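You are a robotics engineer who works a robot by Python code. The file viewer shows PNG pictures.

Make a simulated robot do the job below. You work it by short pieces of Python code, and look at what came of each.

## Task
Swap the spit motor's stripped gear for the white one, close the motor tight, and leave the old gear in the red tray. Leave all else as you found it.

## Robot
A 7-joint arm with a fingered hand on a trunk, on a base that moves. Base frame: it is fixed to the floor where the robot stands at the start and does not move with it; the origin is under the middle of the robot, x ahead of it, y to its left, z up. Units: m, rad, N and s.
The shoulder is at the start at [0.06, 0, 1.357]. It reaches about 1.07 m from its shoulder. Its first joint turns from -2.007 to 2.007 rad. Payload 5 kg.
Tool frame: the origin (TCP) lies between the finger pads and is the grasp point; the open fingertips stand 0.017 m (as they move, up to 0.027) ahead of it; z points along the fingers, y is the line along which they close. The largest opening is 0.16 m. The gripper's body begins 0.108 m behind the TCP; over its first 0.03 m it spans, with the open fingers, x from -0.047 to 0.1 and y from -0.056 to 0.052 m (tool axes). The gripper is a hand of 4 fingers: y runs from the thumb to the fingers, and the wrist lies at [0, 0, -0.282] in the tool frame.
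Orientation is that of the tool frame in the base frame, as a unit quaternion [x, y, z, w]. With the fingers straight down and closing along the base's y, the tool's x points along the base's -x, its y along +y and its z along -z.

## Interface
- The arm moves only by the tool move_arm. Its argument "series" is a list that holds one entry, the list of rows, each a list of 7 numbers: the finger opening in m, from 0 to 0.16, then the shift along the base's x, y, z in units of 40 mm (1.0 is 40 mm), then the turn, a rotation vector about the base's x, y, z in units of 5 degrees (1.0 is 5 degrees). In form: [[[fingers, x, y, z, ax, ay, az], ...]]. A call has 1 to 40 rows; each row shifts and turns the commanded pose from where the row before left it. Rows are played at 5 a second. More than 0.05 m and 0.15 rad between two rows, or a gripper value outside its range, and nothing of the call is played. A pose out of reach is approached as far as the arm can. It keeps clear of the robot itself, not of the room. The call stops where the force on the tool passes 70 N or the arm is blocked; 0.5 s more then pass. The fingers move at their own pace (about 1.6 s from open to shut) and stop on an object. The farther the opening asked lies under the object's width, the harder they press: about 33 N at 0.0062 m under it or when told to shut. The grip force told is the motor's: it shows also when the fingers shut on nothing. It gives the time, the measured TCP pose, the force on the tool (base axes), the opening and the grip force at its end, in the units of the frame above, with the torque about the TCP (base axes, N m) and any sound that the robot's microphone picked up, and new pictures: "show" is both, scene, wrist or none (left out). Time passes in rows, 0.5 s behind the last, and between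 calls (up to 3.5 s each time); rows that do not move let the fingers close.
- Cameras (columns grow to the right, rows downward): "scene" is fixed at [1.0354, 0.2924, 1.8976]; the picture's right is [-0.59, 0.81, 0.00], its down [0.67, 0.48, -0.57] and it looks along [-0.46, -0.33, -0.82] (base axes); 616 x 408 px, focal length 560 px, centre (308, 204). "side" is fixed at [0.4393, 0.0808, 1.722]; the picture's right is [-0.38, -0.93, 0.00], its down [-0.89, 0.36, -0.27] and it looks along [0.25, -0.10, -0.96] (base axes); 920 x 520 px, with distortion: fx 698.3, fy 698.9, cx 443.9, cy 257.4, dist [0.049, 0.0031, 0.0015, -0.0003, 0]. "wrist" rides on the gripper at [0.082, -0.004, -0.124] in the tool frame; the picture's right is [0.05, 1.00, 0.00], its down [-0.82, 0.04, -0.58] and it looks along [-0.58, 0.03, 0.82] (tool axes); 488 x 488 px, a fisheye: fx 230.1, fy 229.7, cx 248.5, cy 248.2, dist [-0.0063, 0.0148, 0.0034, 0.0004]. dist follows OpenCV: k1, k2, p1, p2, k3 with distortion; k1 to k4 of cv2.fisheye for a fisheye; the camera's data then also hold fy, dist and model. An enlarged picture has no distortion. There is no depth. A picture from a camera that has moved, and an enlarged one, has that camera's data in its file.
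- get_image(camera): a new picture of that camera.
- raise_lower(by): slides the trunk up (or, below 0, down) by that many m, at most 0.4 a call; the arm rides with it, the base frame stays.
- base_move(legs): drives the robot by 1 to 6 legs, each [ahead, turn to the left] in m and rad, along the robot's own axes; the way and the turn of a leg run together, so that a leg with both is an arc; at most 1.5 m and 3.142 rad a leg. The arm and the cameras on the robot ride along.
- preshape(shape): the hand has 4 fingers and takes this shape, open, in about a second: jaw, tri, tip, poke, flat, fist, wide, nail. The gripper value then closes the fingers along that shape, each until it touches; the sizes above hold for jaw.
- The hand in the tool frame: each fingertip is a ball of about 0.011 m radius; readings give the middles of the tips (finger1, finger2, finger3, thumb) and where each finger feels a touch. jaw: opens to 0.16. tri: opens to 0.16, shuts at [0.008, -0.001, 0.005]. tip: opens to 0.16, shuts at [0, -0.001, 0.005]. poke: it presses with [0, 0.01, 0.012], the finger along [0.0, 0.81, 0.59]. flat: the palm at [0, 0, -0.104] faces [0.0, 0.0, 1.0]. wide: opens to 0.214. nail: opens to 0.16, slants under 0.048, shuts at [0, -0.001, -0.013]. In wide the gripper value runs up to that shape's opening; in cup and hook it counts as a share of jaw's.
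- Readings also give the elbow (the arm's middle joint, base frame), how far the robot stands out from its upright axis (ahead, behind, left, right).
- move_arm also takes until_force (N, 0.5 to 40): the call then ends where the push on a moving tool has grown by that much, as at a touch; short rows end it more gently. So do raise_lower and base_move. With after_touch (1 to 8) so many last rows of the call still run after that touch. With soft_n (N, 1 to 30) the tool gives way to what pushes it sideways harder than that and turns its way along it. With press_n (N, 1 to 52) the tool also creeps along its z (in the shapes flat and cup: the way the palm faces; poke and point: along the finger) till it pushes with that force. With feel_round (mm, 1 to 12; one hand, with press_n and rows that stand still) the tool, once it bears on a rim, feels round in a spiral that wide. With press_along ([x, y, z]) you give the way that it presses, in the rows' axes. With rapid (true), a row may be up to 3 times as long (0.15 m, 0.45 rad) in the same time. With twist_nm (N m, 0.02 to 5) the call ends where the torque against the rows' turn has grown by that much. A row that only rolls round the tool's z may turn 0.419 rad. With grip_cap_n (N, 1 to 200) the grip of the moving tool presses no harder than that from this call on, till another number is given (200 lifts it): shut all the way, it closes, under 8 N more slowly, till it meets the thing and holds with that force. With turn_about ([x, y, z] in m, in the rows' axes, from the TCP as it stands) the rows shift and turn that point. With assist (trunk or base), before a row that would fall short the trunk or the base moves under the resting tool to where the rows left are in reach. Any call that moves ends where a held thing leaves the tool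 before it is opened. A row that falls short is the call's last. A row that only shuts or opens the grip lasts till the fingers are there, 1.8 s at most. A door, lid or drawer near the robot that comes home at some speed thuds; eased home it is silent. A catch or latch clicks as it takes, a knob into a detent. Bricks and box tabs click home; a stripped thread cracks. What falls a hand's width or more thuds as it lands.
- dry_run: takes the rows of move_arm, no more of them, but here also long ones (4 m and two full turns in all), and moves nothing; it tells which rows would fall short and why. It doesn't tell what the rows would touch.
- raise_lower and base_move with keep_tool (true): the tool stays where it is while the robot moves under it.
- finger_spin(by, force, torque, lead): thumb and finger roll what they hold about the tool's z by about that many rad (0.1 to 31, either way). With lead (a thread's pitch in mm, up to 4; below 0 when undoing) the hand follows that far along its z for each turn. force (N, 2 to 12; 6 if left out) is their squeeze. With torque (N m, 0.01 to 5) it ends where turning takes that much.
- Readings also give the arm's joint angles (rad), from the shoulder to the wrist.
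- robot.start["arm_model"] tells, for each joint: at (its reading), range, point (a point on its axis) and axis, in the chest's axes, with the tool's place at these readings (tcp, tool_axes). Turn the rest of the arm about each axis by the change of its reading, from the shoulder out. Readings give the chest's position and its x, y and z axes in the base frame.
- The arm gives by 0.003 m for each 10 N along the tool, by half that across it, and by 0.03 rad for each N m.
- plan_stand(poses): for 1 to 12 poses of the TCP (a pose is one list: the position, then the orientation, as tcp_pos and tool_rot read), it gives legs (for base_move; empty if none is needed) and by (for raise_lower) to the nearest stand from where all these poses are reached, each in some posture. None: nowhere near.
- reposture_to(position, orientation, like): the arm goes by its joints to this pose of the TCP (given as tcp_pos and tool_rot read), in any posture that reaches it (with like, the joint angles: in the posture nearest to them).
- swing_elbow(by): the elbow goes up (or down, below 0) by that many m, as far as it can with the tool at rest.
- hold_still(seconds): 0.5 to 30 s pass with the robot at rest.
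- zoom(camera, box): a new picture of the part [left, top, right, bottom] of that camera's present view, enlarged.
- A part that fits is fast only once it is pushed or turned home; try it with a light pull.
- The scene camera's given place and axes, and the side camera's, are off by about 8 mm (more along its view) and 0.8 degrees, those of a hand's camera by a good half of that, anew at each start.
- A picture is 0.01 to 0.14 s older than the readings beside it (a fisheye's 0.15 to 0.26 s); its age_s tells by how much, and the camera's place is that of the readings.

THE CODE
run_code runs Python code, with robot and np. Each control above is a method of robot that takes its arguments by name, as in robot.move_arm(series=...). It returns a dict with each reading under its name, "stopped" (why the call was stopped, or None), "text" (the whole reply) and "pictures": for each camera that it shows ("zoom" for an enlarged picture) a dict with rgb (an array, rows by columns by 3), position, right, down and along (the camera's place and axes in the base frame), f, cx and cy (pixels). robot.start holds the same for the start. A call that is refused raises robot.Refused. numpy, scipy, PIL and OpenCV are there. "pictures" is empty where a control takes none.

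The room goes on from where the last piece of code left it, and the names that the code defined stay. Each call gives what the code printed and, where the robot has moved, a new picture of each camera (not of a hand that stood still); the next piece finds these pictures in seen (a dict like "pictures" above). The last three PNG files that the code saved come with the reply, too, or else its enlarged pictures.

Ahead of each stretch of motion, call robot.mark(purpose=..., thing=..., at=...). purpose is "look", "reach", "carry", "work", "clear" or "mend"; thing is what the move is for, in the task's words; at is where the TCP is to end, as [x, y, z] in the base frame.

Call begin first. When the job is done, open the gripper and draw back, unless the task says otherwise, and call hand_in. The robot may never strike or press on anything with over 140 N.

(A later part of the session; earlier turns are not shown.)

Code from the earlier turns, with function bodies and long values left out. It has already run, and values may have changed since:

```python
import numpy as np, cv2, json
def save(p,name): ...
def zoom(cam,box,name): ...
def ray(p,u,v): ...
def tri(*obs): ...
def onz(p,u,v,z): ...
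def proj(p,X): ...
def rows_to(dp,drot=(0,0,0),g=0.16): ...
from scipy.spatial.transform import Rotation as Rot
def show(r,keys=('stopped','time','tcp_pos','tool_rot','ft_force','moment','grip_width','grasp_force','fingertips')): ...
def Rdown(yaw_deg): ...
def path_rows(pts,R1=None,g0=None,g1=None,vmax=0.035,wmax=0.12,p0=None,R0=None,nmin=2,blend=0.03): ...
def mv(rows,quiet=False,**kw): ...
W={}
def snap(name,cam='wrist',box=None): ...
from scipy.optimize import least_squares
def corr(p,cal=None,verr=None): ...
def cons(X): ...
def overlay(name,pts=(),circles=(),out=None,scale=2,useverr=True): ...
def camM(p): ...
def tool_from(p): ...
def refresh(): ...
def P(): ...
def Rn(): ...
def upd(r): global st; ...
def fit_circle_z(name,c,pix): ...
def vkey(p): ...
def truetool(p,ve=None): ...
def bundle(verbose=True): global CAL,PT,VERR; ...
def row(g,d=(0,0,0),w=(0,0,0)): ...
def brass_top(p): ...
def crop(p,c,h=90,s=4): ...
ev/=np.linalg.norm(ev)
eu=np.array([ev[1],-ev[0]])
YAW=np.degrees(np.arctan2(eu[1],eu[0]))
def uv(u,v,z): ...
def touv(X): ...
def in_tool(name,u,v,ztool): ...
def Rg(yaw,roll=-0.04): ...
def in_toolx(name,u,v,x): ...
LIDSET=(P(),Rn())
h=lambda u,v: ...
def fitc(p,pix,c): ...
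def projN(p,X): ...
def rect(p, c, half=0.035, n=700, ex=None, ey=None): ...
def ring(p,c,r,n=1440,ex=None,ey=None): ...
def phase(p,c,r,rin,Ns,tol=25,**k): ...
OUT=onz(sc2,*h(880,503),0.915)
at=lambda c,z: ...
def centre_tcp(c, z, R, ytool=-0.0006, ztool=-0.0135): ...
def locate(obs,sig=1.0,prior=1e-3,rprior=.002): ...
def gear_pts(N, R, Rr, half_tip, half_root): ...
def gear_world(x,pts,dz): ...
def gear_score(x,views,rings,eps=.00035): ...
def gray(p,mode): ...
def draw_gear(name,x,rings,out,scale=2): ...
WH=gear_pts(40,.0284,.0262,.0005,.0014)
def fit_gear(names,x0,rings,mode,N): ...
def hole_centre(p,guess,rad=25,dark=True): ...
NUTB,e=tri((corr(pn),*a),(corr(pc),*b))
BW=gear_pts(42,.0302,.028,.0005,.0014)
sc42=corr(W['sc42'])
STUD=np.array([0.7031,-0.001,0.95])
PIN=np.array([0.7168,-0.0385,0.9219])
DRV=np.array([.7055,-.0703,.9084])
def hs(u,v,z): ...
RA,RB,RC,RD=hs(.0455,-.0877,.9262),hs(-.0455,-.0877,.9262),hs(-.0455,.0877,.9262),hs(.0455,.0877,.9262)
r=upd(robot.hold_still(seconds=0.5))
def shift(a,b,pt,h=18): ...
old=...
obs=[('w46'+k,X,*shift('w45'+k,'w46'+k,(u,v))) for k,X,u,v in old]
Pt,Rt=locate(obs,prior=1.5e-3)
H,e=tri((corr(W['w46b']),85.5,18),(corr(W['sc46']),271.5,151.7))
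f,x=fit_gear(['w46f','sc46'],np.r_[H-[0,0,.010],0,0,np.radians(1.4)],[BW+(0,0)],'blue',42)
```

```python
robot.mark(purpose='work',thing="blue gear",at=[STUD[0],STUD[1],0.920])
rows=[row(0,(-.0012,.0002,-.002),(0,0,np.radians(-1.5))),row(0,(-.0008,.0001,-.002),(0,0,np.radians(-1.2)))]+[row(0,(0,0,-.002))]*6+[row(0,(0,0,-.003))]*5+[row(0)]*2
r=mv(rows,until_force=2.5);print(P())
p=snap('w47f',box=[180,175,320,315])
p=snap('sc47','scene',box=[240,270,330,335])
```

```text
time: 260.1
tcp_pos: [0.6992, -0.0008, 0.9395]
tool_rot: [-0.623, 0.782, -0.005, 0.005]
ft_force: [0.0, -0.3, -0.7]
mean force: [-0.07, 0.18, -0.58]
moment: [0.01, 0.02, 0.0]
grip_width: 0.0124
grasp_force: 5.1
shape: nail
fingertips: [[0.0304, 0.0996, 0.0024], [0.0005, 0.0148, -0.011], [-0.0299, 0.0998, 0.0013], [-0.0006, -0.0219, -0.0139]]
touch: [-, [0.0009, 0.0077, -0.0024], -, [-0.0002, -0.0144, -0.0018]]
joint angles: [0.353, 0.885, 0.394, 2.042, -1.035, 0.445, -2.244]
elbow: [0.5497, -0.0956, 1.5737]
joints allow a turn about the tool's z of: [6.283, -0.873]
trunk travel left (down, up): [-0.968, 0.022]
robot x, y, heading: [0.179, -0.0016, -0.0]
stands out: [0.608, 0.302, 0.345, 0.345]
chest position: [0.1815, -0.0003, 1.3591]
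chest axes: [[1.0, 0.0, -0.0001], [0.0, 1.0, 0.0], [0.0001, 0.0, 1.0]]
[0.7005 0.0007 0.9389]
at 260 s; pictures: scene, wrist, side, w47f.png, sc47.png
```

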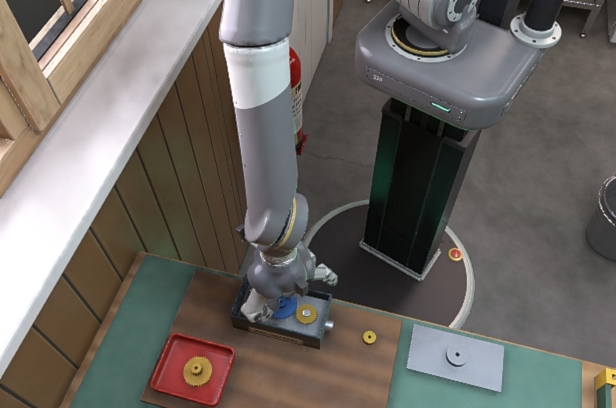

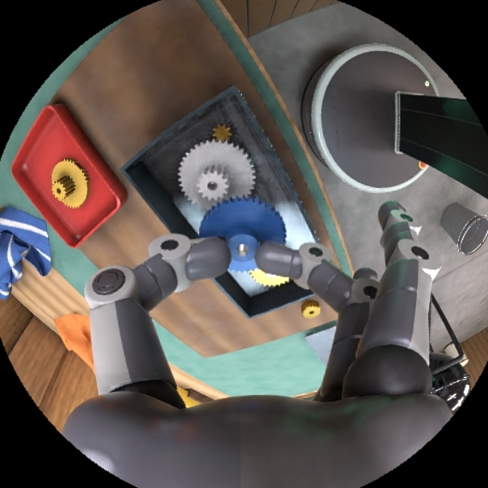

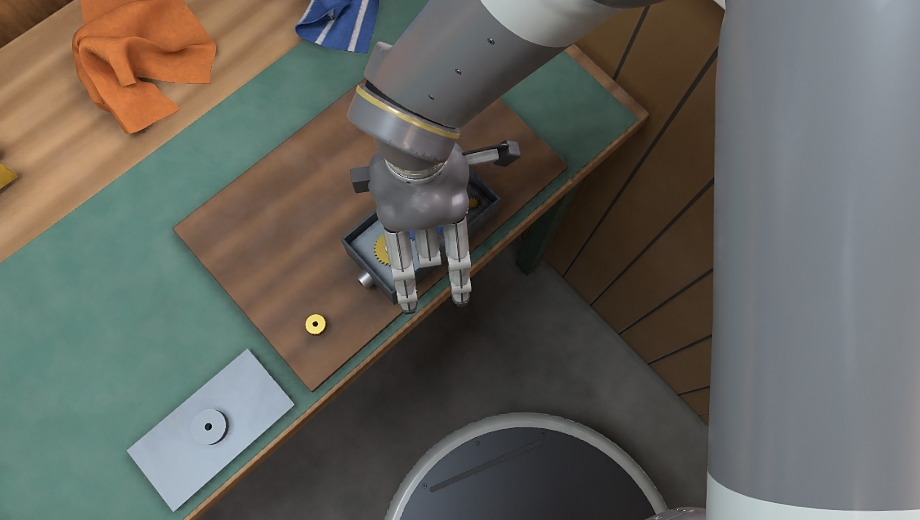

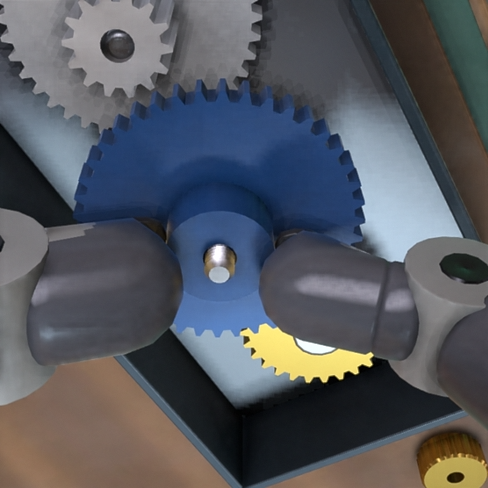

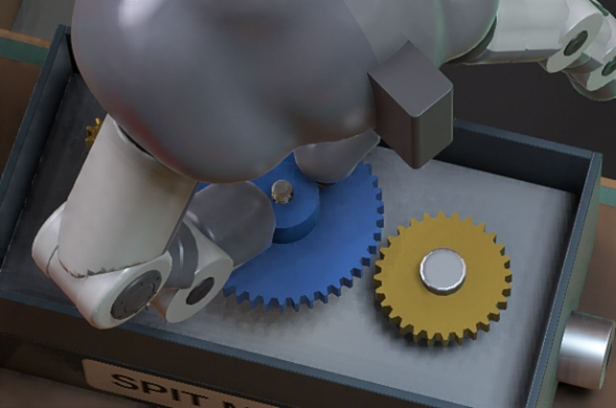

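```python
Pt,Rt=locate([('w47f',STUD,219,274),('w47f',at(PIN,.9225),118,45.5),('w47f',NUTB,455,477)],prior=1.5e-3);print(Pt)
f,x=fit_gear(['w47f','sc47'],np.r_[at(STUD,Pt[2]-.0045),0,0,np.radians(1.4)],[BW+(0,0)],'blue',42)
ph=np.degrees(x[5])%(360/42);print(f,x,np.degrees(x[3:]),ph)
dph=(0.9-ph+180/42)%(360/42)-180/42;print('turn',dph)
dph=dph if abs(dph)>0.4 else 0
rows=[row(0,(0,0,-.003),(0,0,np.radians(dph)))]+[row(0,(0,0,-.002))]*10
r=mv(rows,until_force=2.5);print(P())
p=snap('w48f',box=[180,175,320,315])
p=snap('sc48','scene',box=[240,270,330,335])
```

```text
pose err [ 0.0005 -0.0001 -0.0007  0.0017  0.0009  0.0004] resid [-0.7 -0.9  0.4  0.6  0.5  0.7]
[0.701  0.0006 0.9382]
-149.76451203678226 [ 0.7035 -0.001   0.9337  0.0023 -0.0258  0.0231] [ 0.1294 -1.4766  1.325 ] 1.3250419440421102
turn -0.42504194404211004
time: 262.8
tcp_pos: [0.701, 0.0001, 0.9204]
tool_rot: [-0.62, 0.784, -0.005, 0.005]
ft_force: [-0.8, 0.4, -0.2]
moment: [0.0, 0.01, -0.04]
grip_width: 0.0124
grasp_force: 5.2
shape: nail
fingertips: [[0.0304, 0.0996, 0.0024], [0.0005, 0.0148, -0.011], [-0.0299, 0.0998, 0.0013], [-0.0006, -0.0219, -0.0139]]
touch: [-, [0.0007, 0.0086, -0.0033], -, [0.0003, -0.0139, -0.0011]]
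joint angles: [0.323, 0.925, 0.36, 2.021, -1.051, 0.41, -2.201]
elbow: [0.5594, -0.0922, 1.5618]
joints allow a turn about the tool's z of: [6.283, -0.873]
trunk travel left (down, up): [-0.968, 0.022]
robot x, y, heading: [0.179, -0.0016, -0.0]
stands out: [0.609, 0.302, 0.345, 0.345]
chest position: [0.1814, -0.0003, 1.3591]
chest axes: [[1.0, 0.0, 0.0], [0.0, 1.0, -0.0001], [0.0, 0.0001, 1.0]]
stopped in row 11: the force on the tool changed by as much as was asked; the commanded pose now lies on the row's line, as far along as the tool got
[0.701  0.0007 0.9206]
at 263 s; pictures: scene, wrist, side, w48f.png, sc48.png
```

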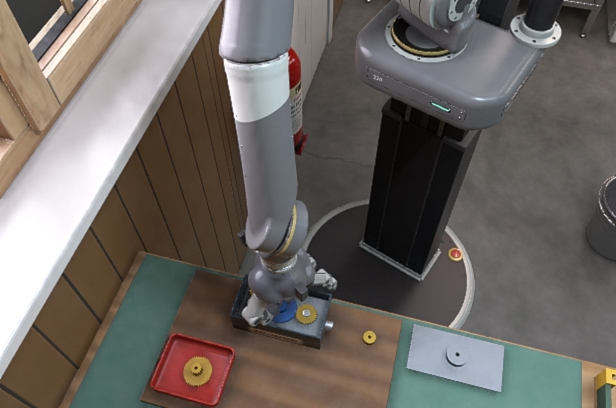

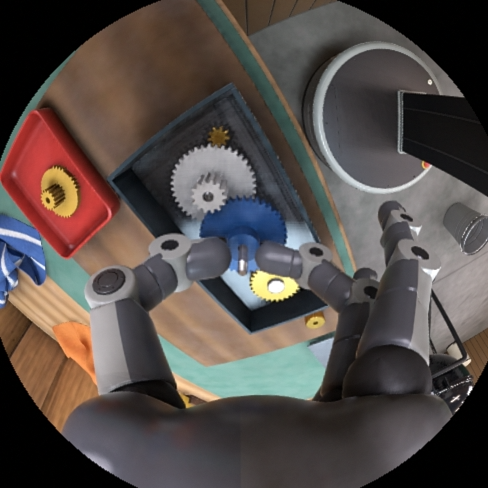

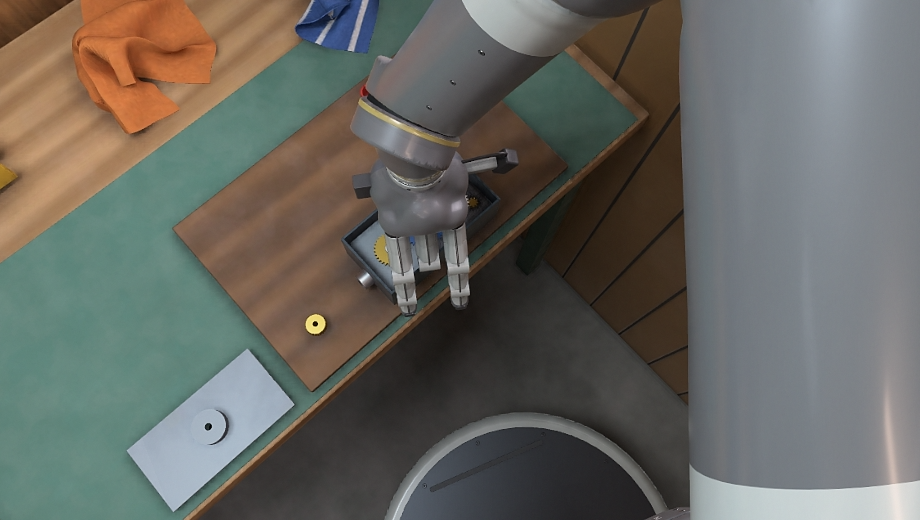

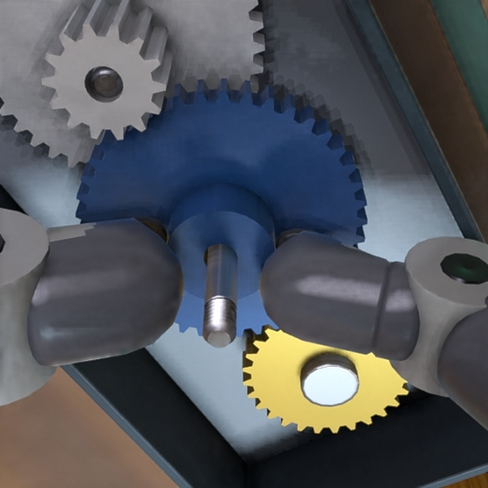

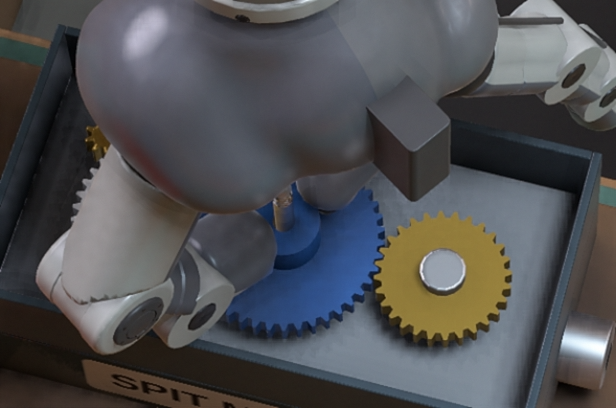

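```python
robot.mark(purpose='clear',thing="blue gear",at=list(P()+[0,0,.05]))
r=mv([row(.028)],quiet=True);print(r['grip_width'],r['ft_force'])
pl=snap('l_sd','side',box=[115,340,305,520]);pl2=snap('l_sc','scene',box=[400,315,510,395])
g0=np.r_[LIDSET[0][:2],0.8745]
a=hole_centre(pl,proj(corr(pl),g0),22);b=hole_centre(pl2,proj(corr(pl2),g0),18);print(a,b)
LB,e=tri((corr(pl),*a),(corr(pl2),*b));print('boss top',LB,e,LIDSET[0])
robot.mark(purpose='reach',thing="spit motor's lid",at=[LB[0],LB[1],0.860])
p0=P()
rows=path_rows([[p0[0],p0[1],0.99],[(p0[0]+LIDSET[0][0])/2,(p0[1]+LIDSET[0][1])/2,0.985],np.r_[LIDSET[0][:2],0.94],np.r_[LIDSET[0][:2],0.882]],Rg(YAW+90,0.05),g0=0.028,g1=0.048,vmax=0.035,blend=0.03)
print(robot.dry_run(series=[rows])['text'])
r=mv(rows+[row(.048)]*2);print(P())
p=snap('w49f',box=[140,85,350,340])
```

```text
0.0273 [0.9, -0.4, 0.2]
[453.0233 249.6939] [320.6192 200.9945]
boss top [0.5758 0.3175 0.8756] [np.float64(0.00026428709577431186), np.float64(0.00026428709577430265)] [0.5762 0.3196 0.8605]
every row is in reach
fingertips at the last pose, as now bent (base frame): [[0.468, 0.247, 0.89], [0.551, 0.31, 0.892], [0.45, 0.305, 0.887], [0.599, 0.328, 0.898]]
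time: 268.9
tcp_pos: [0.5751, 0.3187, 0.8814]
tool_rot: [0.819, -0.572, 0.018, -0.021]
ft_force: [0.1, -0.3, -0.3]
mean force: [0.01, -0.24, 0.08]
moment: [-0.01, 0.01, 0.01]
grip_width: 0.0479
grasp_force: 0.1
shape: nail
fingertips: [[0.0292, 0.1238, -0.0136], [0.0002, 0.0339, -0.0126], [-0.0295, 0.1253, -0.0144], [0.0002, -0.037, -0.0142]]
joint angles: [-0.48, 1.012, 0.325, 1.998, -1.339, 0.361, -1.712]
elbow: [0.5433, 0.1711, 1.5316]
joints allow a turn about the tool's z of: [6.283, -1.222]
trunk travel left (down, up): [-0.968, 0.022]
robot x, y, heading: [0.179, -0.0016, -0.0]
stands out: [0.487, 0.302, 0.373, 0.345]
chest position: [0.1816, -0.0002, 1.3591]
chest axes: [[1.0, 0.0001, -0.0002], [-0.0001, 1.0, -0.0001], [0.0002, 0.0001, 1.0]]
[0.5756 0.3199 0.8822]
at 269 s; pictures: scene, wrist, side, l_sd.png, l_sc.png, w49f.png
```

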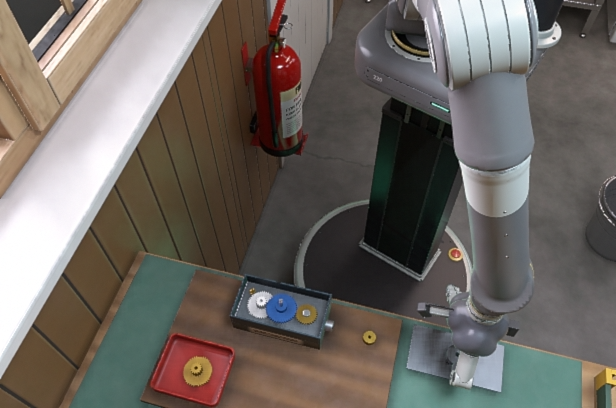

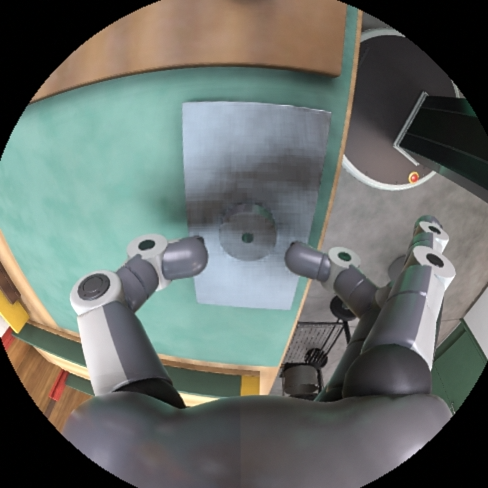

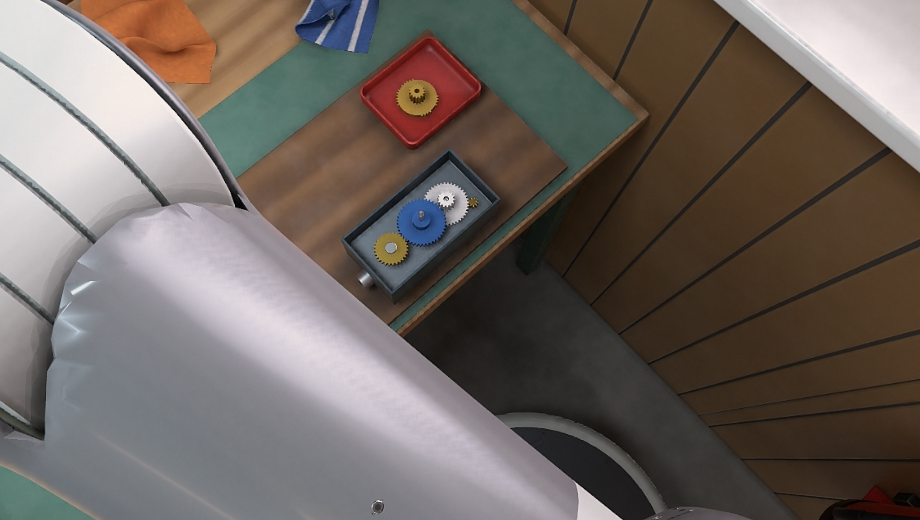

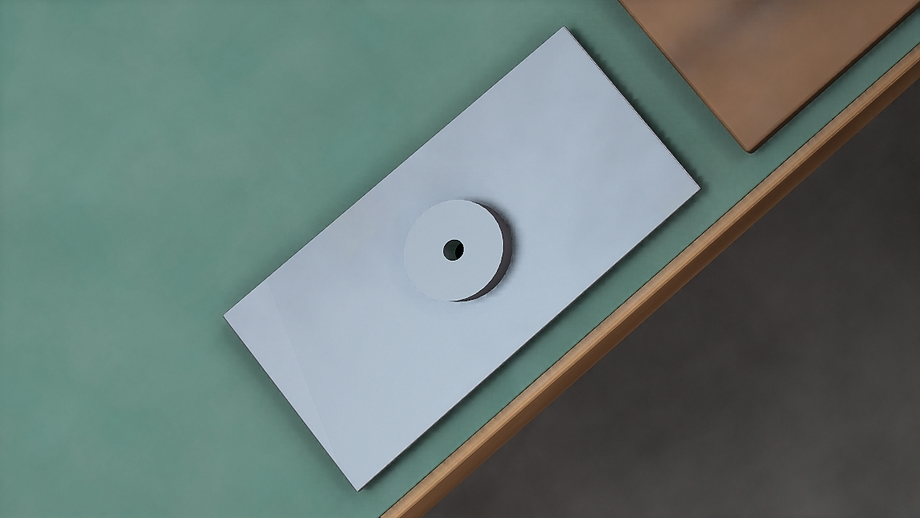

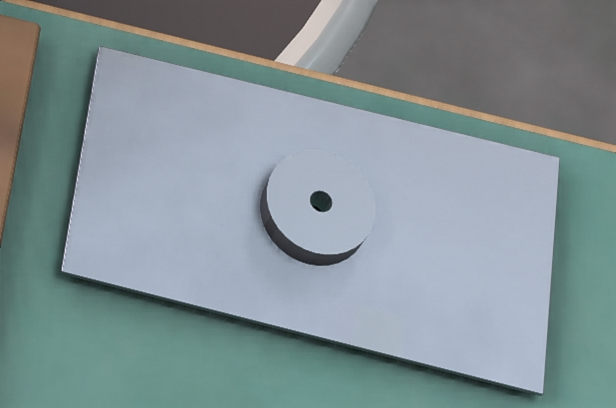

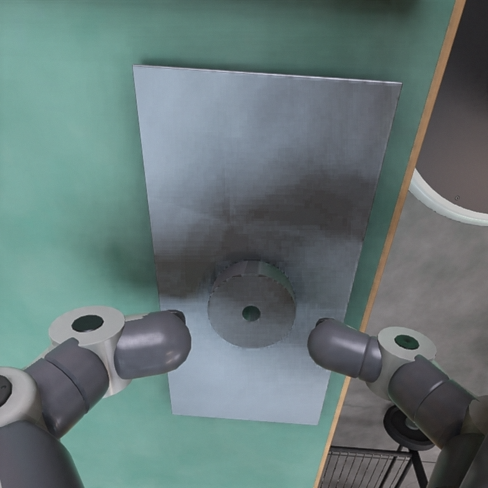

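```python
a=snap('f_sd','side',box=[400,160,510,250]);b=snap('f_sc','scene',box=[235,275,335,341]);c=snap('f_sd2','side',box=[365,175,495,275])
A,B=corr(a),corr(b)
f,x=fit_gear(['f_sd','f_sc'],np.r_[at(STUD,.915),0,0,np.radians(1.4)],[BW+(0,0)],'blue',42);print('blue now',x,np.degrees(x[3:]))
f,x=fit_gear(['g_sd','g_sc'],np.r_[at(STUD,.915),0,0,np.radians(1.4)],[BW+(0,0)],'blue',42);print('blue before',x,np.degrees(x[3:]))
f,x=fit_gear(['f_sd','f_sc'],np.r_[at(PIN,.906),0,0,0],[WH+(0,0)],'white',40);print('white',x,np.degrees(x[3:]))
```

```text
blue now [ 0.7036 -0.0012  0.9146 -0.0119 -0.0046  0.0257] [-0.6791 -0.2625  1.4707]
blue before [ 0.7032 -0.001   0.9146 -0.0143 -0.0049  0.0265] [-0.819  -0.2829  1.517 ]
white [ 0.7172 -0.0391  0.9055 -0.0231  0.0021 -0.0047] [-1.3212  0.1196 -0.2707]
at 269 s; pictures: f_sd.png, f_sc.png, f_sd2.png
```

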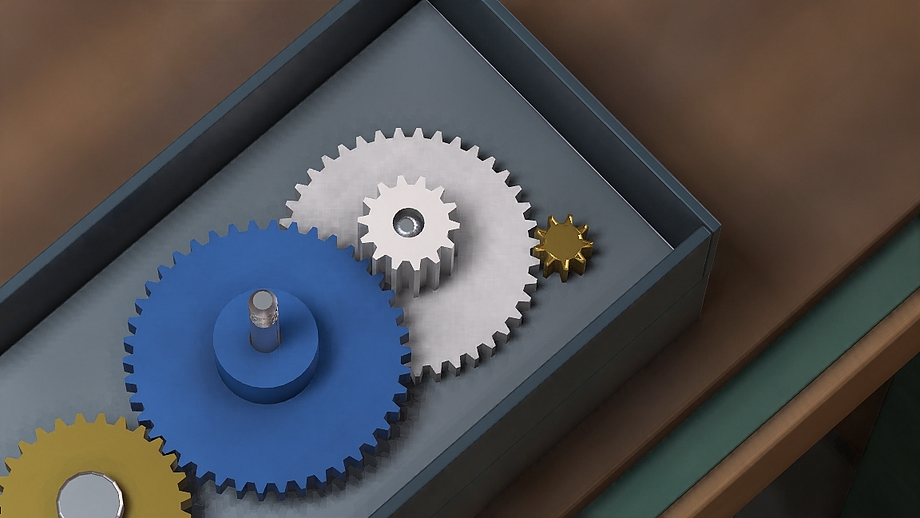

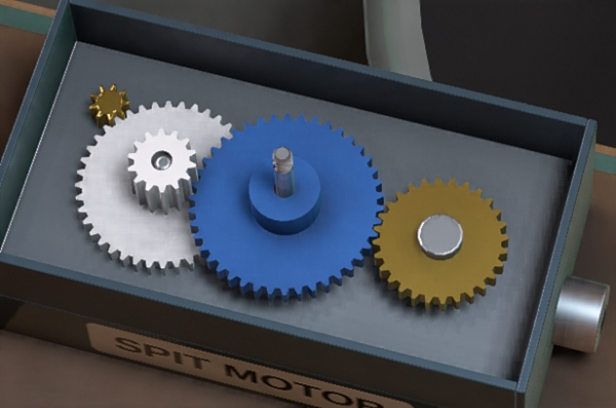

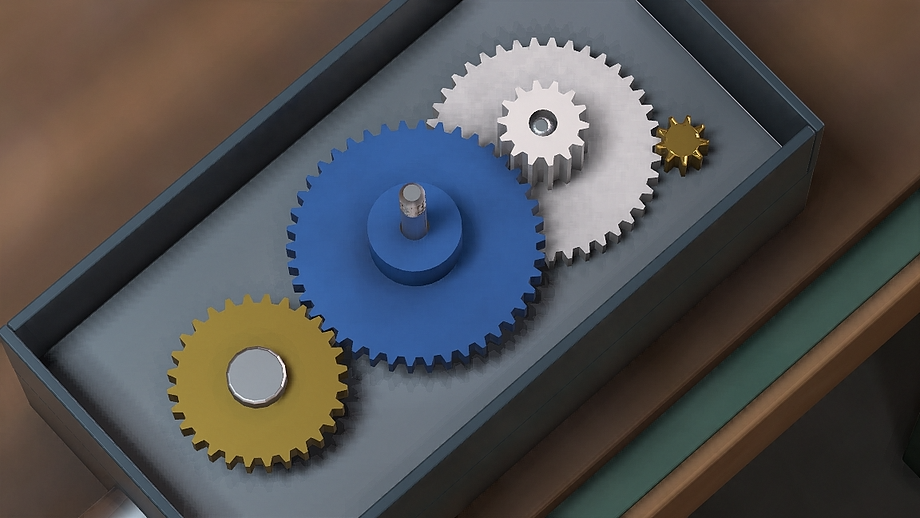

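```python
LB[2]=0.8754
Pt,Rt=locate([('w49f',LB,251,313)],prior=1.5e-3);print(Pt)
T=centre_tcp(LB,0.868,Rt,ytool=-0.0003,ztool=-.0135);print(T-Pt)
r=mv(path_rows([P()+T-Pt],None,g1=0.048,vmax=0.008)+[row(.048,(0,0,-.0015))]*7,until_force=2.5);print(P())
p=snap('w50f',box=[180,190,320,330])
```

```text
pose err [ 0.0002 -0.0009 -0.0006 -0.     -0.      0.    ] resid [ 0.  -0.2]
[0.5758 0.319  0.8816]
[ 0.0004 -0.0014 -0.0136]
time: 271.4
tcp_pos: [0.5743, 0.3178, 0.862]
tool_rot: [0.819, -0.573, 0.017, -0.021]
ft_force: [-0.5, -0.5, 2.5]
moment: [-0.02, 0.05, 0.02]
grip_width: 0.048
grasp_force: 0.0
shape: nail
fingertips: [[0.0292, 0.1238, -0.0136], [0.0002, 0.0339, -0.0126], [-0.0295, 0.1253, -0.0144], [0.0002, -0.037, -0.0142]]
touch: [-, [-0.0029, 0.0281, -0.001], -, -]
joint angles: [-0.51, 1.054, 0.286, 1.974, -1.372, 0.323, -1.653]
elbow: [0.545, 0.1816, 1.517]
joints allow a turn about the tool's z of: [6.283, -1.222]
trunk travel left (down, up): [-0.968, 0.022]
robot x, y, heading: [0.179, -0.0016, -0.0]
stands out: [0.486, 0.302, 0.372, 0.345]
chest position: [0.1814, -0.0002, 1.3591]
chest axes: [[1.0, 0.0, 0.0], [0.0, 1.0, -0.0001], [0.0, 0.0001, 1.0]]
stopped in row 9: the force on the tool changed by as much as was asked; the commanded pose now lies on the row's line, as far along as the tool got
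[0.5772 0.3183 0.8628]
at 271 s; pictures: scene, wrist, side, w50f.png
```

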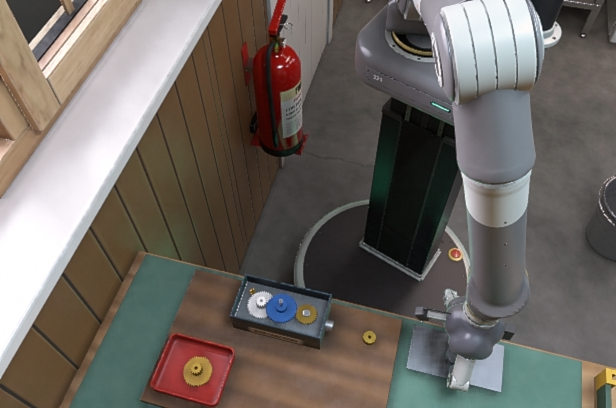

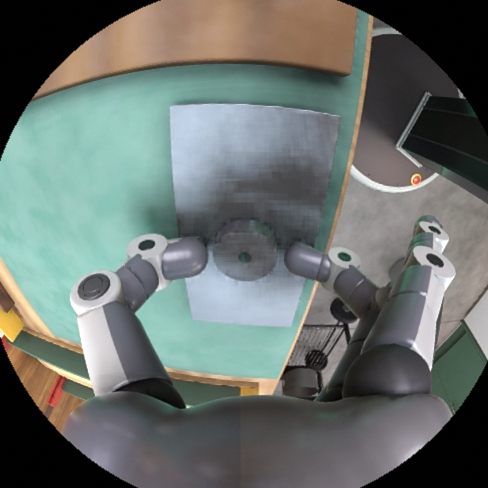

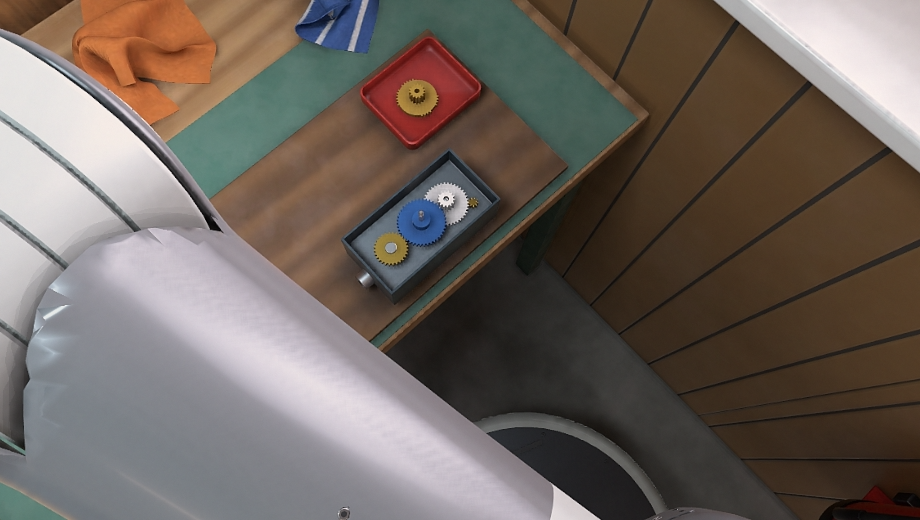

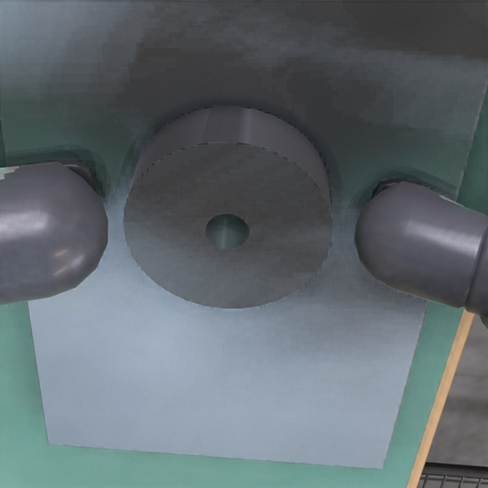

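```python
tx=Rn().apply([1,0,0]);tx[2]=0;ty=Rn().apply([0,1,0]);ty[2]=0
r=mv([row(.048,-0.0005*ty-0.0012*tx),row(.048),row(.048)],press_n=4,quiet=True);print(P(),r['ft_force'])
r=mv([row(0.0),row(0.0)],press_n=4,grip_cap_n=10);print(P())
snap('w51f',box=[180,190,320,330])
robot.mark(purpose='carry',thing="spit motor's lid",at=[STUD[0],STUD[1],0.927])
r=mv([row(0,(0,0,.002))]*2+[row(0,(0,0,.003))]*2+[row(0)]*2);print(P())
p=snap('w52f',box=[180,190,320,330]);p=snap('w52a',box=[130,85,350,350])
```

```text
[0.5766 0.3183 0.8625] [0.2, -1.1, 3.4]
time: 274.4
tcp_pos: [0.5754, 0.3187, 0.8597]
tool_rot: [0.82, -0.572, 0.018, -0.022]
ft_force: [-0.9, 1.1, 6.0]
mean force: [-0.98, 0.87, 4.49]
moment: [-0.04, 0.07, -0.02]
grip_width: 0.0359
grasp_force: 10.2
shape: nail
fingertips: [[0.0305, 0.0937, 0.0035], [0.0004, 0.0265, -0.0128], [-0.0299, 0.1012, 0.002], [0.0002, -0.031, -0.0145]]
touch: [-, [0.0016, 0.0227, -0.0099], -, [0.0015, -0.0212, -0.0138]]
joint angles: [-0.513, 1.059, 0.286, 1.967, -1.372, 0.323, -1.655]
elbow: [0.5483, 0.1838, 1.5158]
joints allow a turn about the tool's z of: [6.283, -1.222]
trunk travel left (down, up): [-0.968, 0.022]
robot x, y, heading: [0.179, -0.0016, -0.0]
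stands out: [0.484, 0.302, 0.373, 0.345]
chest position: [0.1811, -0.0002, 1.3592]
chest axes: [[1.0, 0.0001, 0.0002], [-0.0001, 1.0, -0.0001], [-0.0002, 0.0001, 1.0]]
[0.5762 0.3192 0.8603]
time: 276.1
tcp_pos: [0.5754, 0.3202, 0.8696]
tool_rot: [0.819, -0.573, 0.018, -0.022]
ft_force: [-0.3, -0.1, -0.2]
mean force: [0.01, -0.04, -0.62]
moment: [-0.04, 0.02, -0.02]
grip_width: 0.033
grasp_force: 10.0
shape: nail
fingertips: [[0.0299, 0.0956, 0.0037], [0.0001, 0.0259, -0.0135], [-0.0293, 0.0976, 0.0043], [-0.0007, -0.0301, -0.0138]]
touch: [-, [0.0034, 0.0197, -0.0043], -, [0.003, -0.0213, -0.002]]
joint angles: [-0.499, 1.04, 0.302, 1.979, -1.356, 0.339, -1.679]
elbow: [0.5468, 0.1786, 1.5251]
joints allow a turn about the tool's z of: [6.283, -1.222]
trunk travel left (down, up): [-0.968, 0.022]
robot x, y, heading: [0.179, -0.0016, -0.0]
stands out: [0.484, 0.302, 0.373, 0.345]
chest position: [0.1815, -0.0001, 1.3591]
chest axes: [[1.0, 0.0001, -0.0001], [-0.0001, 1.0, -0.0002], [0.0001, 0.0002, 1.0]]
[0.5766 0.3198 0.8684]
at 276 s; pictures: scene, wrist, side, w51f.png, w52f.png, w52a.png
```

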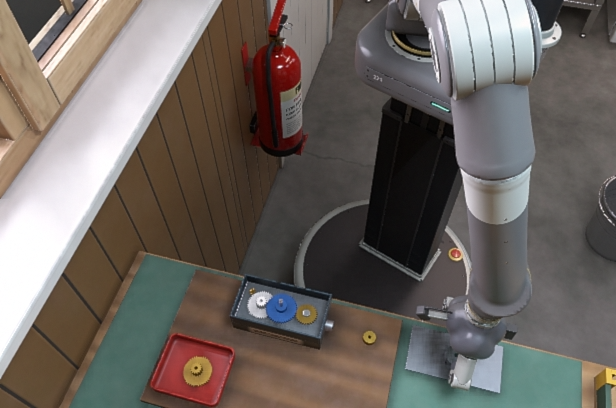

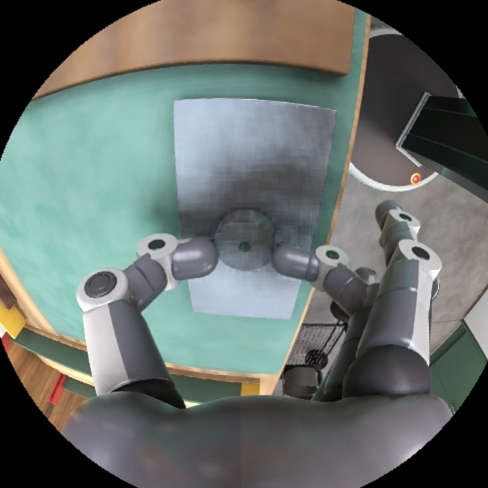

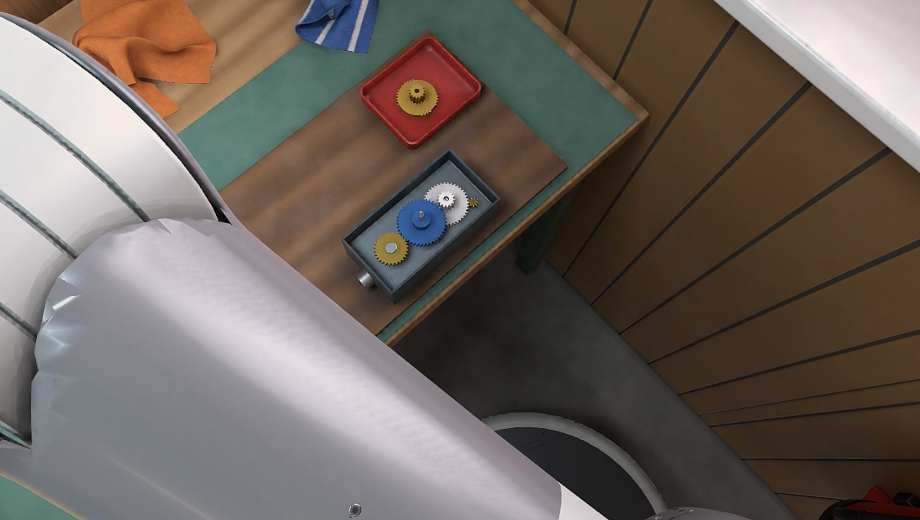

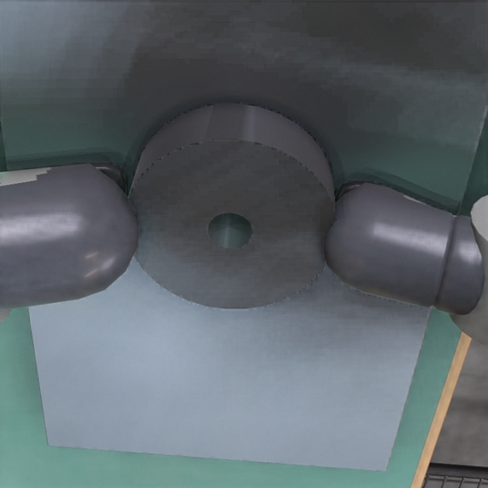

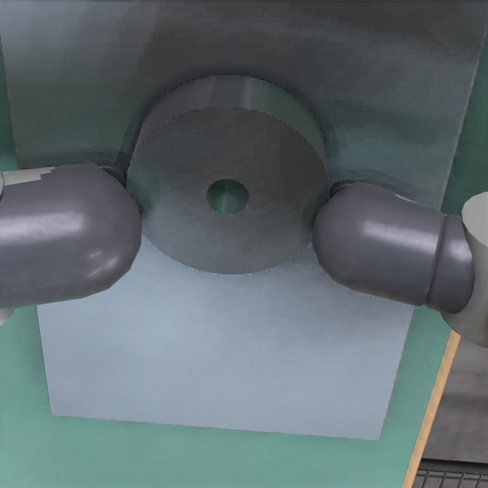

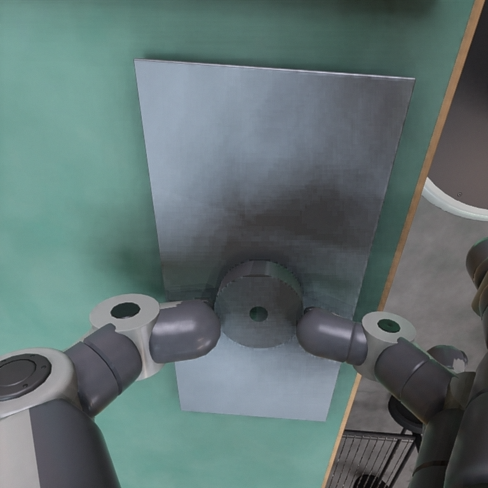

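```python
def lid_pose(obs,x0):
    # obs: (picture, lid-frame point, u, v); lid frame: origin at the middle of its top face
    def f(x):
        R=Rot.from_rotvec([x[3],x[4],0])*Rot.from_rotvec([0,0,x[5]])
        return np.concatenate([proj(corr(W[k]),x[:3]+R.apply(q))-[u,v] for k,q,u,v in obs])
    s=least_squares(f,x0,x_scale=1e-3);print('lid',s.x[:3],'tilt deg',np.degrees(s.x[3:5]),'yaw',np.degrees(s.x[5]),'rms',np.sqrt((s.fun**2).mean()));return s.x
LQ=dict(A=[.0456,-.0878,0],B=[-.0456,-.0878,0],C=[-.0456,.0878,0],D=[.0456,.0878,0],H=[0,0,.0133])
x0=np.r_[LB[:2],.862,0,0,np.radians(YAW)]
xl=lid_pose([('l_sd',LQ['A'],564,26),('l_sd',LQ['B'],700,187),('l_sd',LQ['C'],358,491),('l_sd',LQ['D'],223,315),('l_sd',LQ['H'],453,250),('l_sc',LQ['B'],99,47),('l_sc',LQ['C'],559,158),('l_sc',LQ['D'],542,393),('l_sc',LQ['A'],61,271),('l_sc',LQ['H'],320.6,201)],x0)
p=snap('l_sc2','scene',box=[400,315,510,395])
xl2=lid_pose([('w52a',LQ['A'],135,59),('w52a',LQ['B'],415,78),('w52a',LQ['C'],326,421),('w52a',LQ['D'],181,409),('w52a',LQ['H'],258,314),('w52f',LQ['H'],227.5,196),('w52f',LQ['C'],380,440),('w52f',LQ['D'],51,414)],x0)
xl3=lid_pose([('w22a',LQ['A'],129,63),('w22a',LQ['B'],426,84),('w22a',LQ['C'],329,433),('w22a',LQ['D'],179,421),('w22a',LQ['H'],259,327)],x0)
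print(W['w22a']['tcp'],P())
```

```text
lid [0.5758 0.3174 0.8619] tilt deg [-0.0843 -0.0805] yaw 20.24651751928846 rms 0.5511090250828151
lid [0.5783 0.3167 0.863 ] tilt deg [-0.259   0.0798] yaw 20.030519060873957 rms 0.661860623925434
lid [0.5765 0.3176 0.8629] tilt deg [-0.4798  0.3997] yaw 20.28154847252305 rms 0.6083858534250647
[0.5762 0.3196 0.8605] [0.5766 0.3198 0.8684]
at 276 s; pictures: l_sc2.png
```

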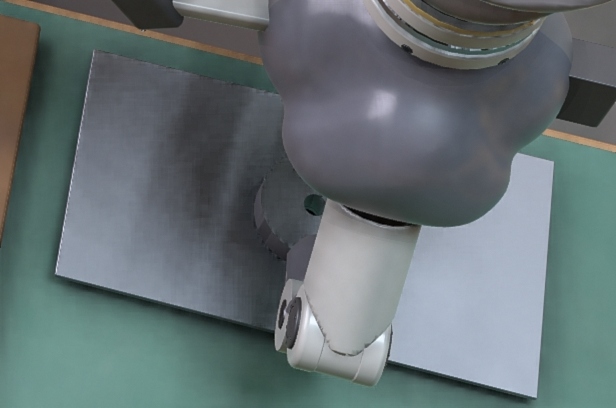

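```python
robot.mark(purpose='mend',thing="spit motor's lid",at=[xl2[0],xl2[1],0.860])
r=mv([row(.048)],quiet=True);print(r['ft_force'],P())
R1=Rg(YAW+90,0.03)
d=centre_tcp(xl2,0.864,R1,ytool=-0.0003,ztool=-.0135)-W['w52a']['tcp'];print(d)
r=mv(path_rows([P()+d],R1,g1=0.048,nmin=2)+[row(.048,(0,0,-.001))]*5,until_force=2.5);print(P())
r=mv([row(.048)]*3,press_n=5);print(P())
p=snap('w53f',box=[180,190,320,330]);p=snap('w53a',box=[130,85,350,350])
```

```text
[-0.3, -0.4, 0.1] [0.5766 0.3198 0.8686]
[ 0.0018 -0.0031 -0.0044]
time: 279.5
tcp_pos: [0.5773, 0.3158, 0.8627]
tool_rot: [0.822, -0.57, 0.005, -0.01]
ft_force: [0.2, -1.3, 1.7]
moment: [-0.01, 0.06, -0.02]
grip_width: 0.0486
grasp_force: 0.0
shape: nail
fingertips: [[0.0298, 0.1248, -0.0151], [-0.0003, 0.0344, -0.012], [-0.0298, 0.1251, -0.0141], [-0.0007, -0.0372, -0.0136]]
touch: [-, [0.0015, 0.0275, -0.0012], -, -]
joint angles: [-0.44, 1.075, 0.346, 1.95, -1.312, 0.377, -1.794]
elbow: [0.5596, 0.1625, 1.5129]
joints allow a turn about the tool's z of: [6.283, -1.222]
trunk travel left (down, up): [-0.968, 0.022]
robot x, y, heading: [0.179, -0.0016, -0.0]
stands out: [0.491, 0.302, 0.37, 0.345]
chest position: [0.1814, -0.0002, 1.3591]
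chest axes: [[1.0, 0.0, 0.0], [0.0, 1.0, -0.0001], [0.0, 0.0001, 1.0]]
stopped in row 7: the force on the tool changed by as much as was asked; the commanded pose now lies on the row's line, as far along as the tool got
[0.5783 0.3163 0.8616]
time: 280.4
tcp_pos: [0.5757, 0.3155, 0.8607]
tool_rot: [0.822, -0.57, 0.005, -0.009]
ft_force: [0.8, -0.4, 5.2]
mean force: [0.48, -0.11, 3.02]
moment: [-0.07, 0.1, 0.01]
grip_width: 0.0484
grasp_force: 0.1
shape: nail
fingertips: [[0.0298, 0.1248, -0.0151], [-0.0003, 0.0344, -0.012], [-0.0298, 0.1251, -0.0141], [-0.0007, -0.0372, -0.0136]]
touch: [-, [0.0016, 0.028, -0.0017], -, -]
joint angles: [-0.44, 1.077, 0.346, 1.95, -1.312, 0.377, -1.796]
elbow: [0.5592, 0.1645, 1.5113]
joints allow a turn about the tool's z of: [6.283, -1.222]
trunk travel left (down, up): [-0.968, 0.022]
robot x, y, heading: [0.179, -0.0016, -0.0]
stands out: [0.49, 0.302, 0.37, 0.345]
chest position: [0.1812, -0.0004, 1.3592]
chest axes: [[1.0, 0.0, 0.0001], [0.0, 1.0, 0.0], [-0.0001, 0.0, 1.0]]
[0.5774 0.3165 0.8611]
at 280 s; pictures: scene, wrist, side, w53f.png, w53a.png
```

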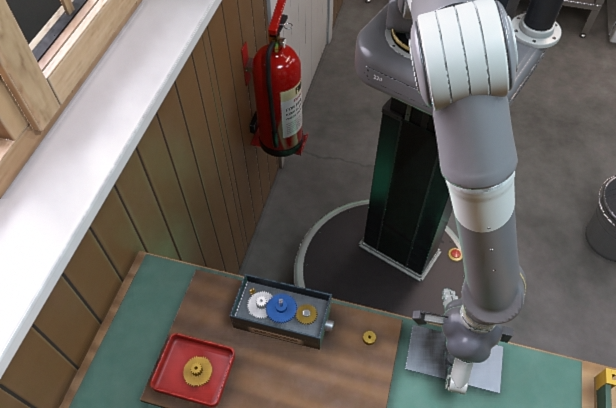

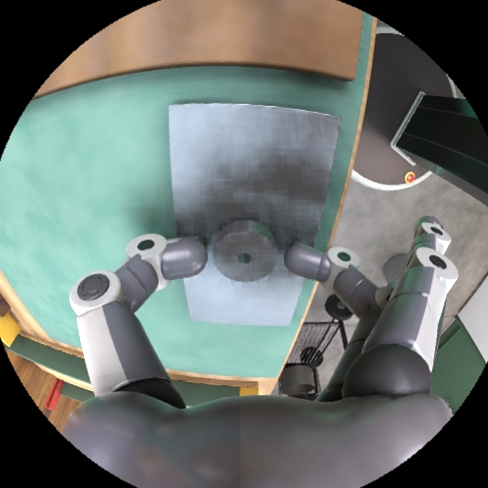

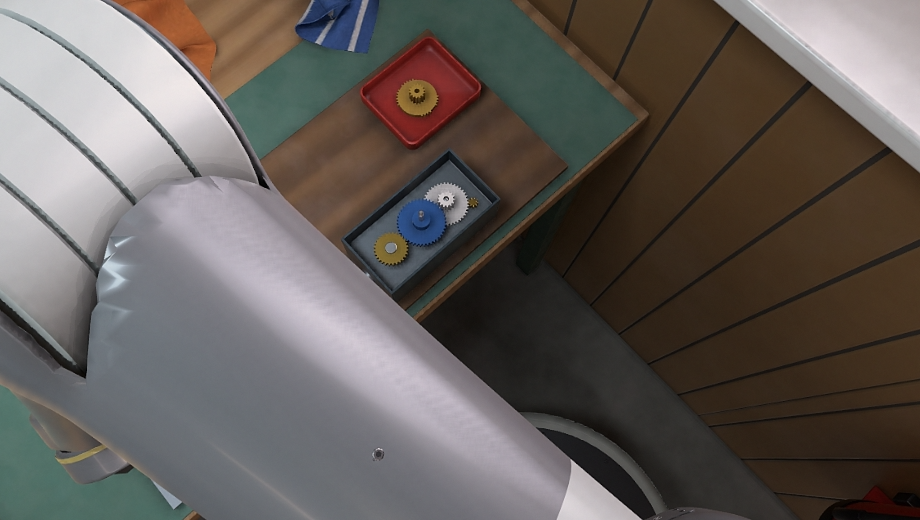

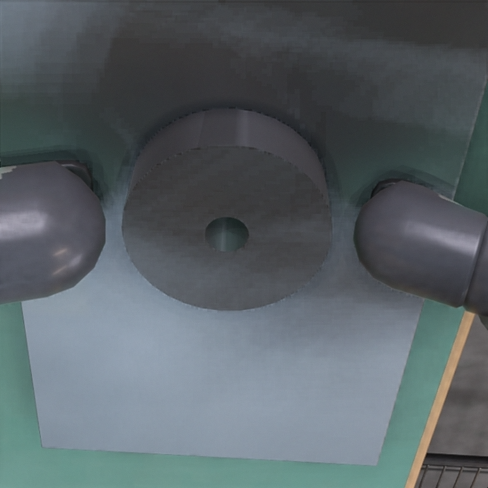

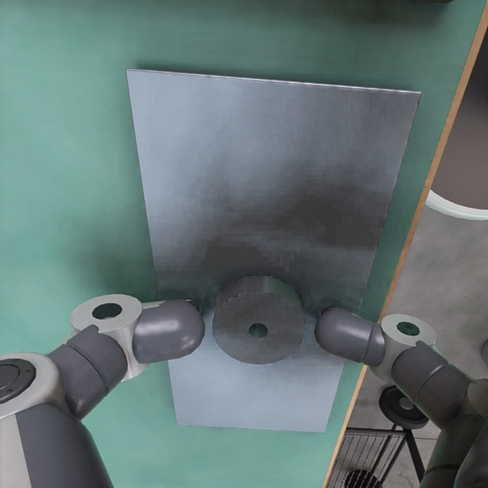

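```python
xl4=lid_pose([('w53a',LQ['A'],127,69),('w53a',LQ['B'],421,92),('w53a',LQ['C'],325,432),('w53a',LQ['D'],176,423),('w53a',LQ['H'],257.5,331),('w53f',LQ['H'],227,234.5),('w53f',LQ['C'],376,464),('w53f',LQ['D'],42,446)],x0)
print('boss top in tool',Rn().inv().apply(xl4[:3]+[0,0,.0133]-P()))
w=Rn().apply([-0.012,0,0])
r=mv([row(.048,w=w),row(.048,w=w),row(.048),row(.048)],press_n=5);print(P(),(Rdown(YAW+90).inv()*Rn()).as_rotvec())
```

```text
lid [0.5781 0.3166 0.8634] tilt deg [-0.3501 -0.238 ] yaw 20.060361824290812 rms 0.6439503000601826
boss top in tool [ 0.0001 -0.001  -0.0156]
time: 281.5
tcp_pos: [0.576, 0.3152, 0.8605]
tool_rot: [0.822, -0.57, -0.002, -0.002]
ft_force: [0.1, 0.7, 5.8]
mean force: [1.53, 0.52, 5.11]
moment: [-0.06, 0.15, 0.02]
grip_width: 0.0486
grasp_force: 0.1
shape: nail
fingertips: [[0.0298, 0.1248, -0.0151], [-0.0003, 0.0344, -0.012], [-0.0298, 0.1251, -0.0141], [-0.0007, -0.0372, -0.0136]]
touch: [-, [0.0026, 0.028, -0.0016], -, -]
joint angles: [-0.403, 1.093, 0.382, 1.932, -1.278, 0.417, -1.873]
elbow: [0.5645, 0.157, 1.5032]
joints allow a turn about the tool's z of: [6.283, -1.047]
trunk travel left (down, up): [-0.968, 0.022]
robot x, y, heading: [0.179, -0.0016, -0.0]
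stands out: [0.492, 0.302, 0.37, 0.345]
chest position: [0.1814, -0.0003, 1.3592]
chest axes: [[1.0, 0.0001, 0.0], [-0.0001, 1.0, 0.0], [0.0, 0.0, 1.0]]
[0.576  0.3167 0.8589] [ 0.0014 -0.0068 -0.0058]
at 282 s; pictures: scene, wrist, side
```

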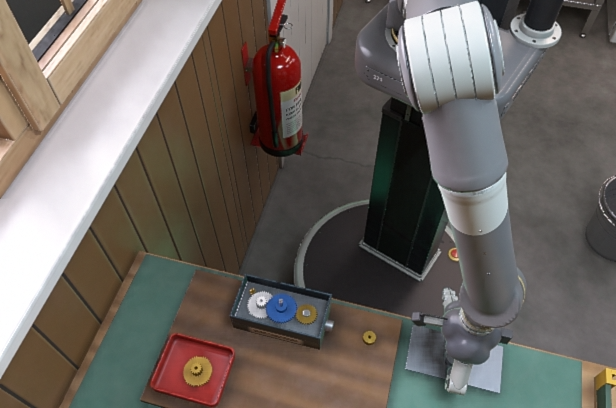

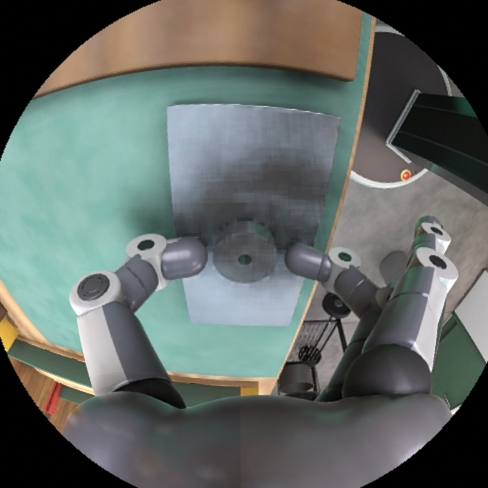

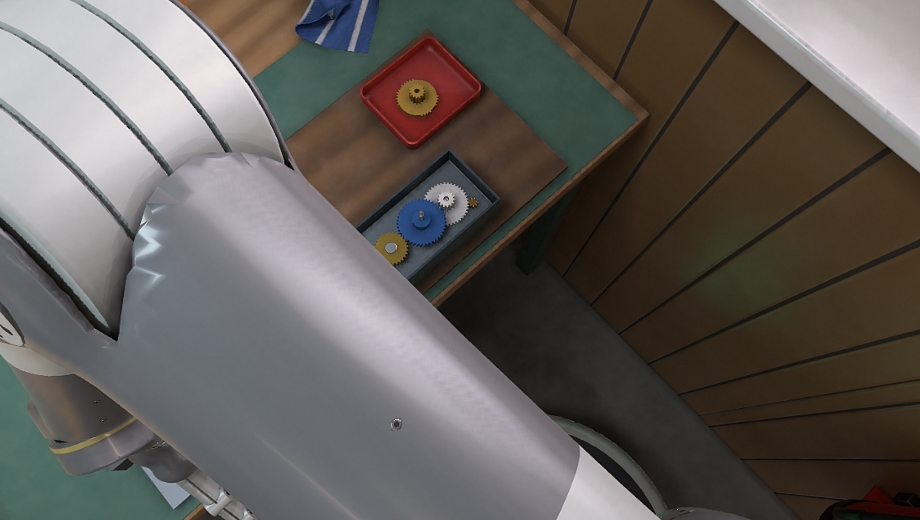

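```python
r=mv([row(0.0),row(0.0)],press_n=5,grip_cap_n=16);print(P())
snap('w54f',box=[180,190,320,330])
robot.mark(purpose='carry',thing="spit motor's lid",at=[STUD[0],STUD[1],0.927])
r=mv([row(0,(0,0,.002))]*2+[row(0,(0,0,.003))]*2+[row(0)]*3);print(P())
p=snap('w55f',box=[180,190,320,330]);p=snap('w55a',box=[130,85,350,350])
```

```text
time: 282.6
tcp_pos: [0.5765, 0.3154, 0.8599]
tool_rot: [0.822, -0.569, -0.002, -0.004]
ft_force: [0.7, -0.7, 1.8]
mean force: [0.25, -0.32, 3.25]
moment: [0.04, -0.05, -0.01]
grip_width: 0.0368
grasp_force: 16.4
shape: nail
fingertips: [[0.0307, 0.1206, -0.0105], [-0.0005, 0.0269, -0.0125], [-0.0294, 0.1194, -0.0104], [0.0001, -0.0313, -0.0145]]
touch: [-, [-0.0011, 0.0189, -0.0129], -, [-0.0005, -0.0224, -0.012]]
joint angles: [-0.408, 1.093, 0.375, 1.936, -1.285, 0.408, -1.859]
elbow: [0.5667, 0.1547, 1.4999]
joints allow a turn about the tool's z of: [6.283, -1.047]
trunk travel left (down, up): [-0.968, 0.022]
robot x, y, heading: [0.179, -0.0016, -0.0]
stands out: [0.489, 0.302, 0.37, 0.345]
chest position: [0.1815, -0.0002, 1.3591]
chest axes: [[1.0, 0.0, -0.0001], [0.0, 1.0, -0.0001], [0.0001, 0.0001, 1.0]]
[0.5785 0.3157 0.8586]
time: 284.2
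tcp_pos: [0.5776, 0.3153, 0.8695]
tool_rot: [0.822, -0.569, -0.002, -0.004]
ft_force: [-0.6, 0.4, -2.4]
mean force: [-0.2, -0.02, -1.22]
moment: [0.0, 0.0, -0.02]
grip_width: 0.0338
grasp_force: 15.8
shape: nail
fingertips: [[0.0299, 0.099, 0.0035], [0.0002, 0.0273, -0.0121], [-0.0304, 0.0991, 0.0023], [0.0003, -0.0306, -0.0136]]
touch: [-, [-0.0013, 0.0189, -0.0124], -, [0.0006, -0.0211, -0.0138]]
joint angles: [-0.396, 1.072, 0.389, 1.948, -1.272, 0.422, -1.878]
elbow: [0.5618, 0.1511, 1.5106]
joints allow a turn about the tool's z of: [6.283, -1.047]
trunk travel left (down, up): [-0.967, 0.023]
robot x, y, heading: [0.179, -0.0016, -0.0]
stands out: [0.489, 0.302, 0.37, 0.345]
chest position: [0.1815, -0.0001, 1.3591]
chest axes: [[1.0, 0.0001, -0.0001], [-0.0001, 1.0, -0.0002], [0.0001, 0.0002, 1.0]]
[0.5767 0.3158 0.8692]
at 284 s; pictures: scene, wrist, side, w54f.png, w55f.png, w55a.png
```

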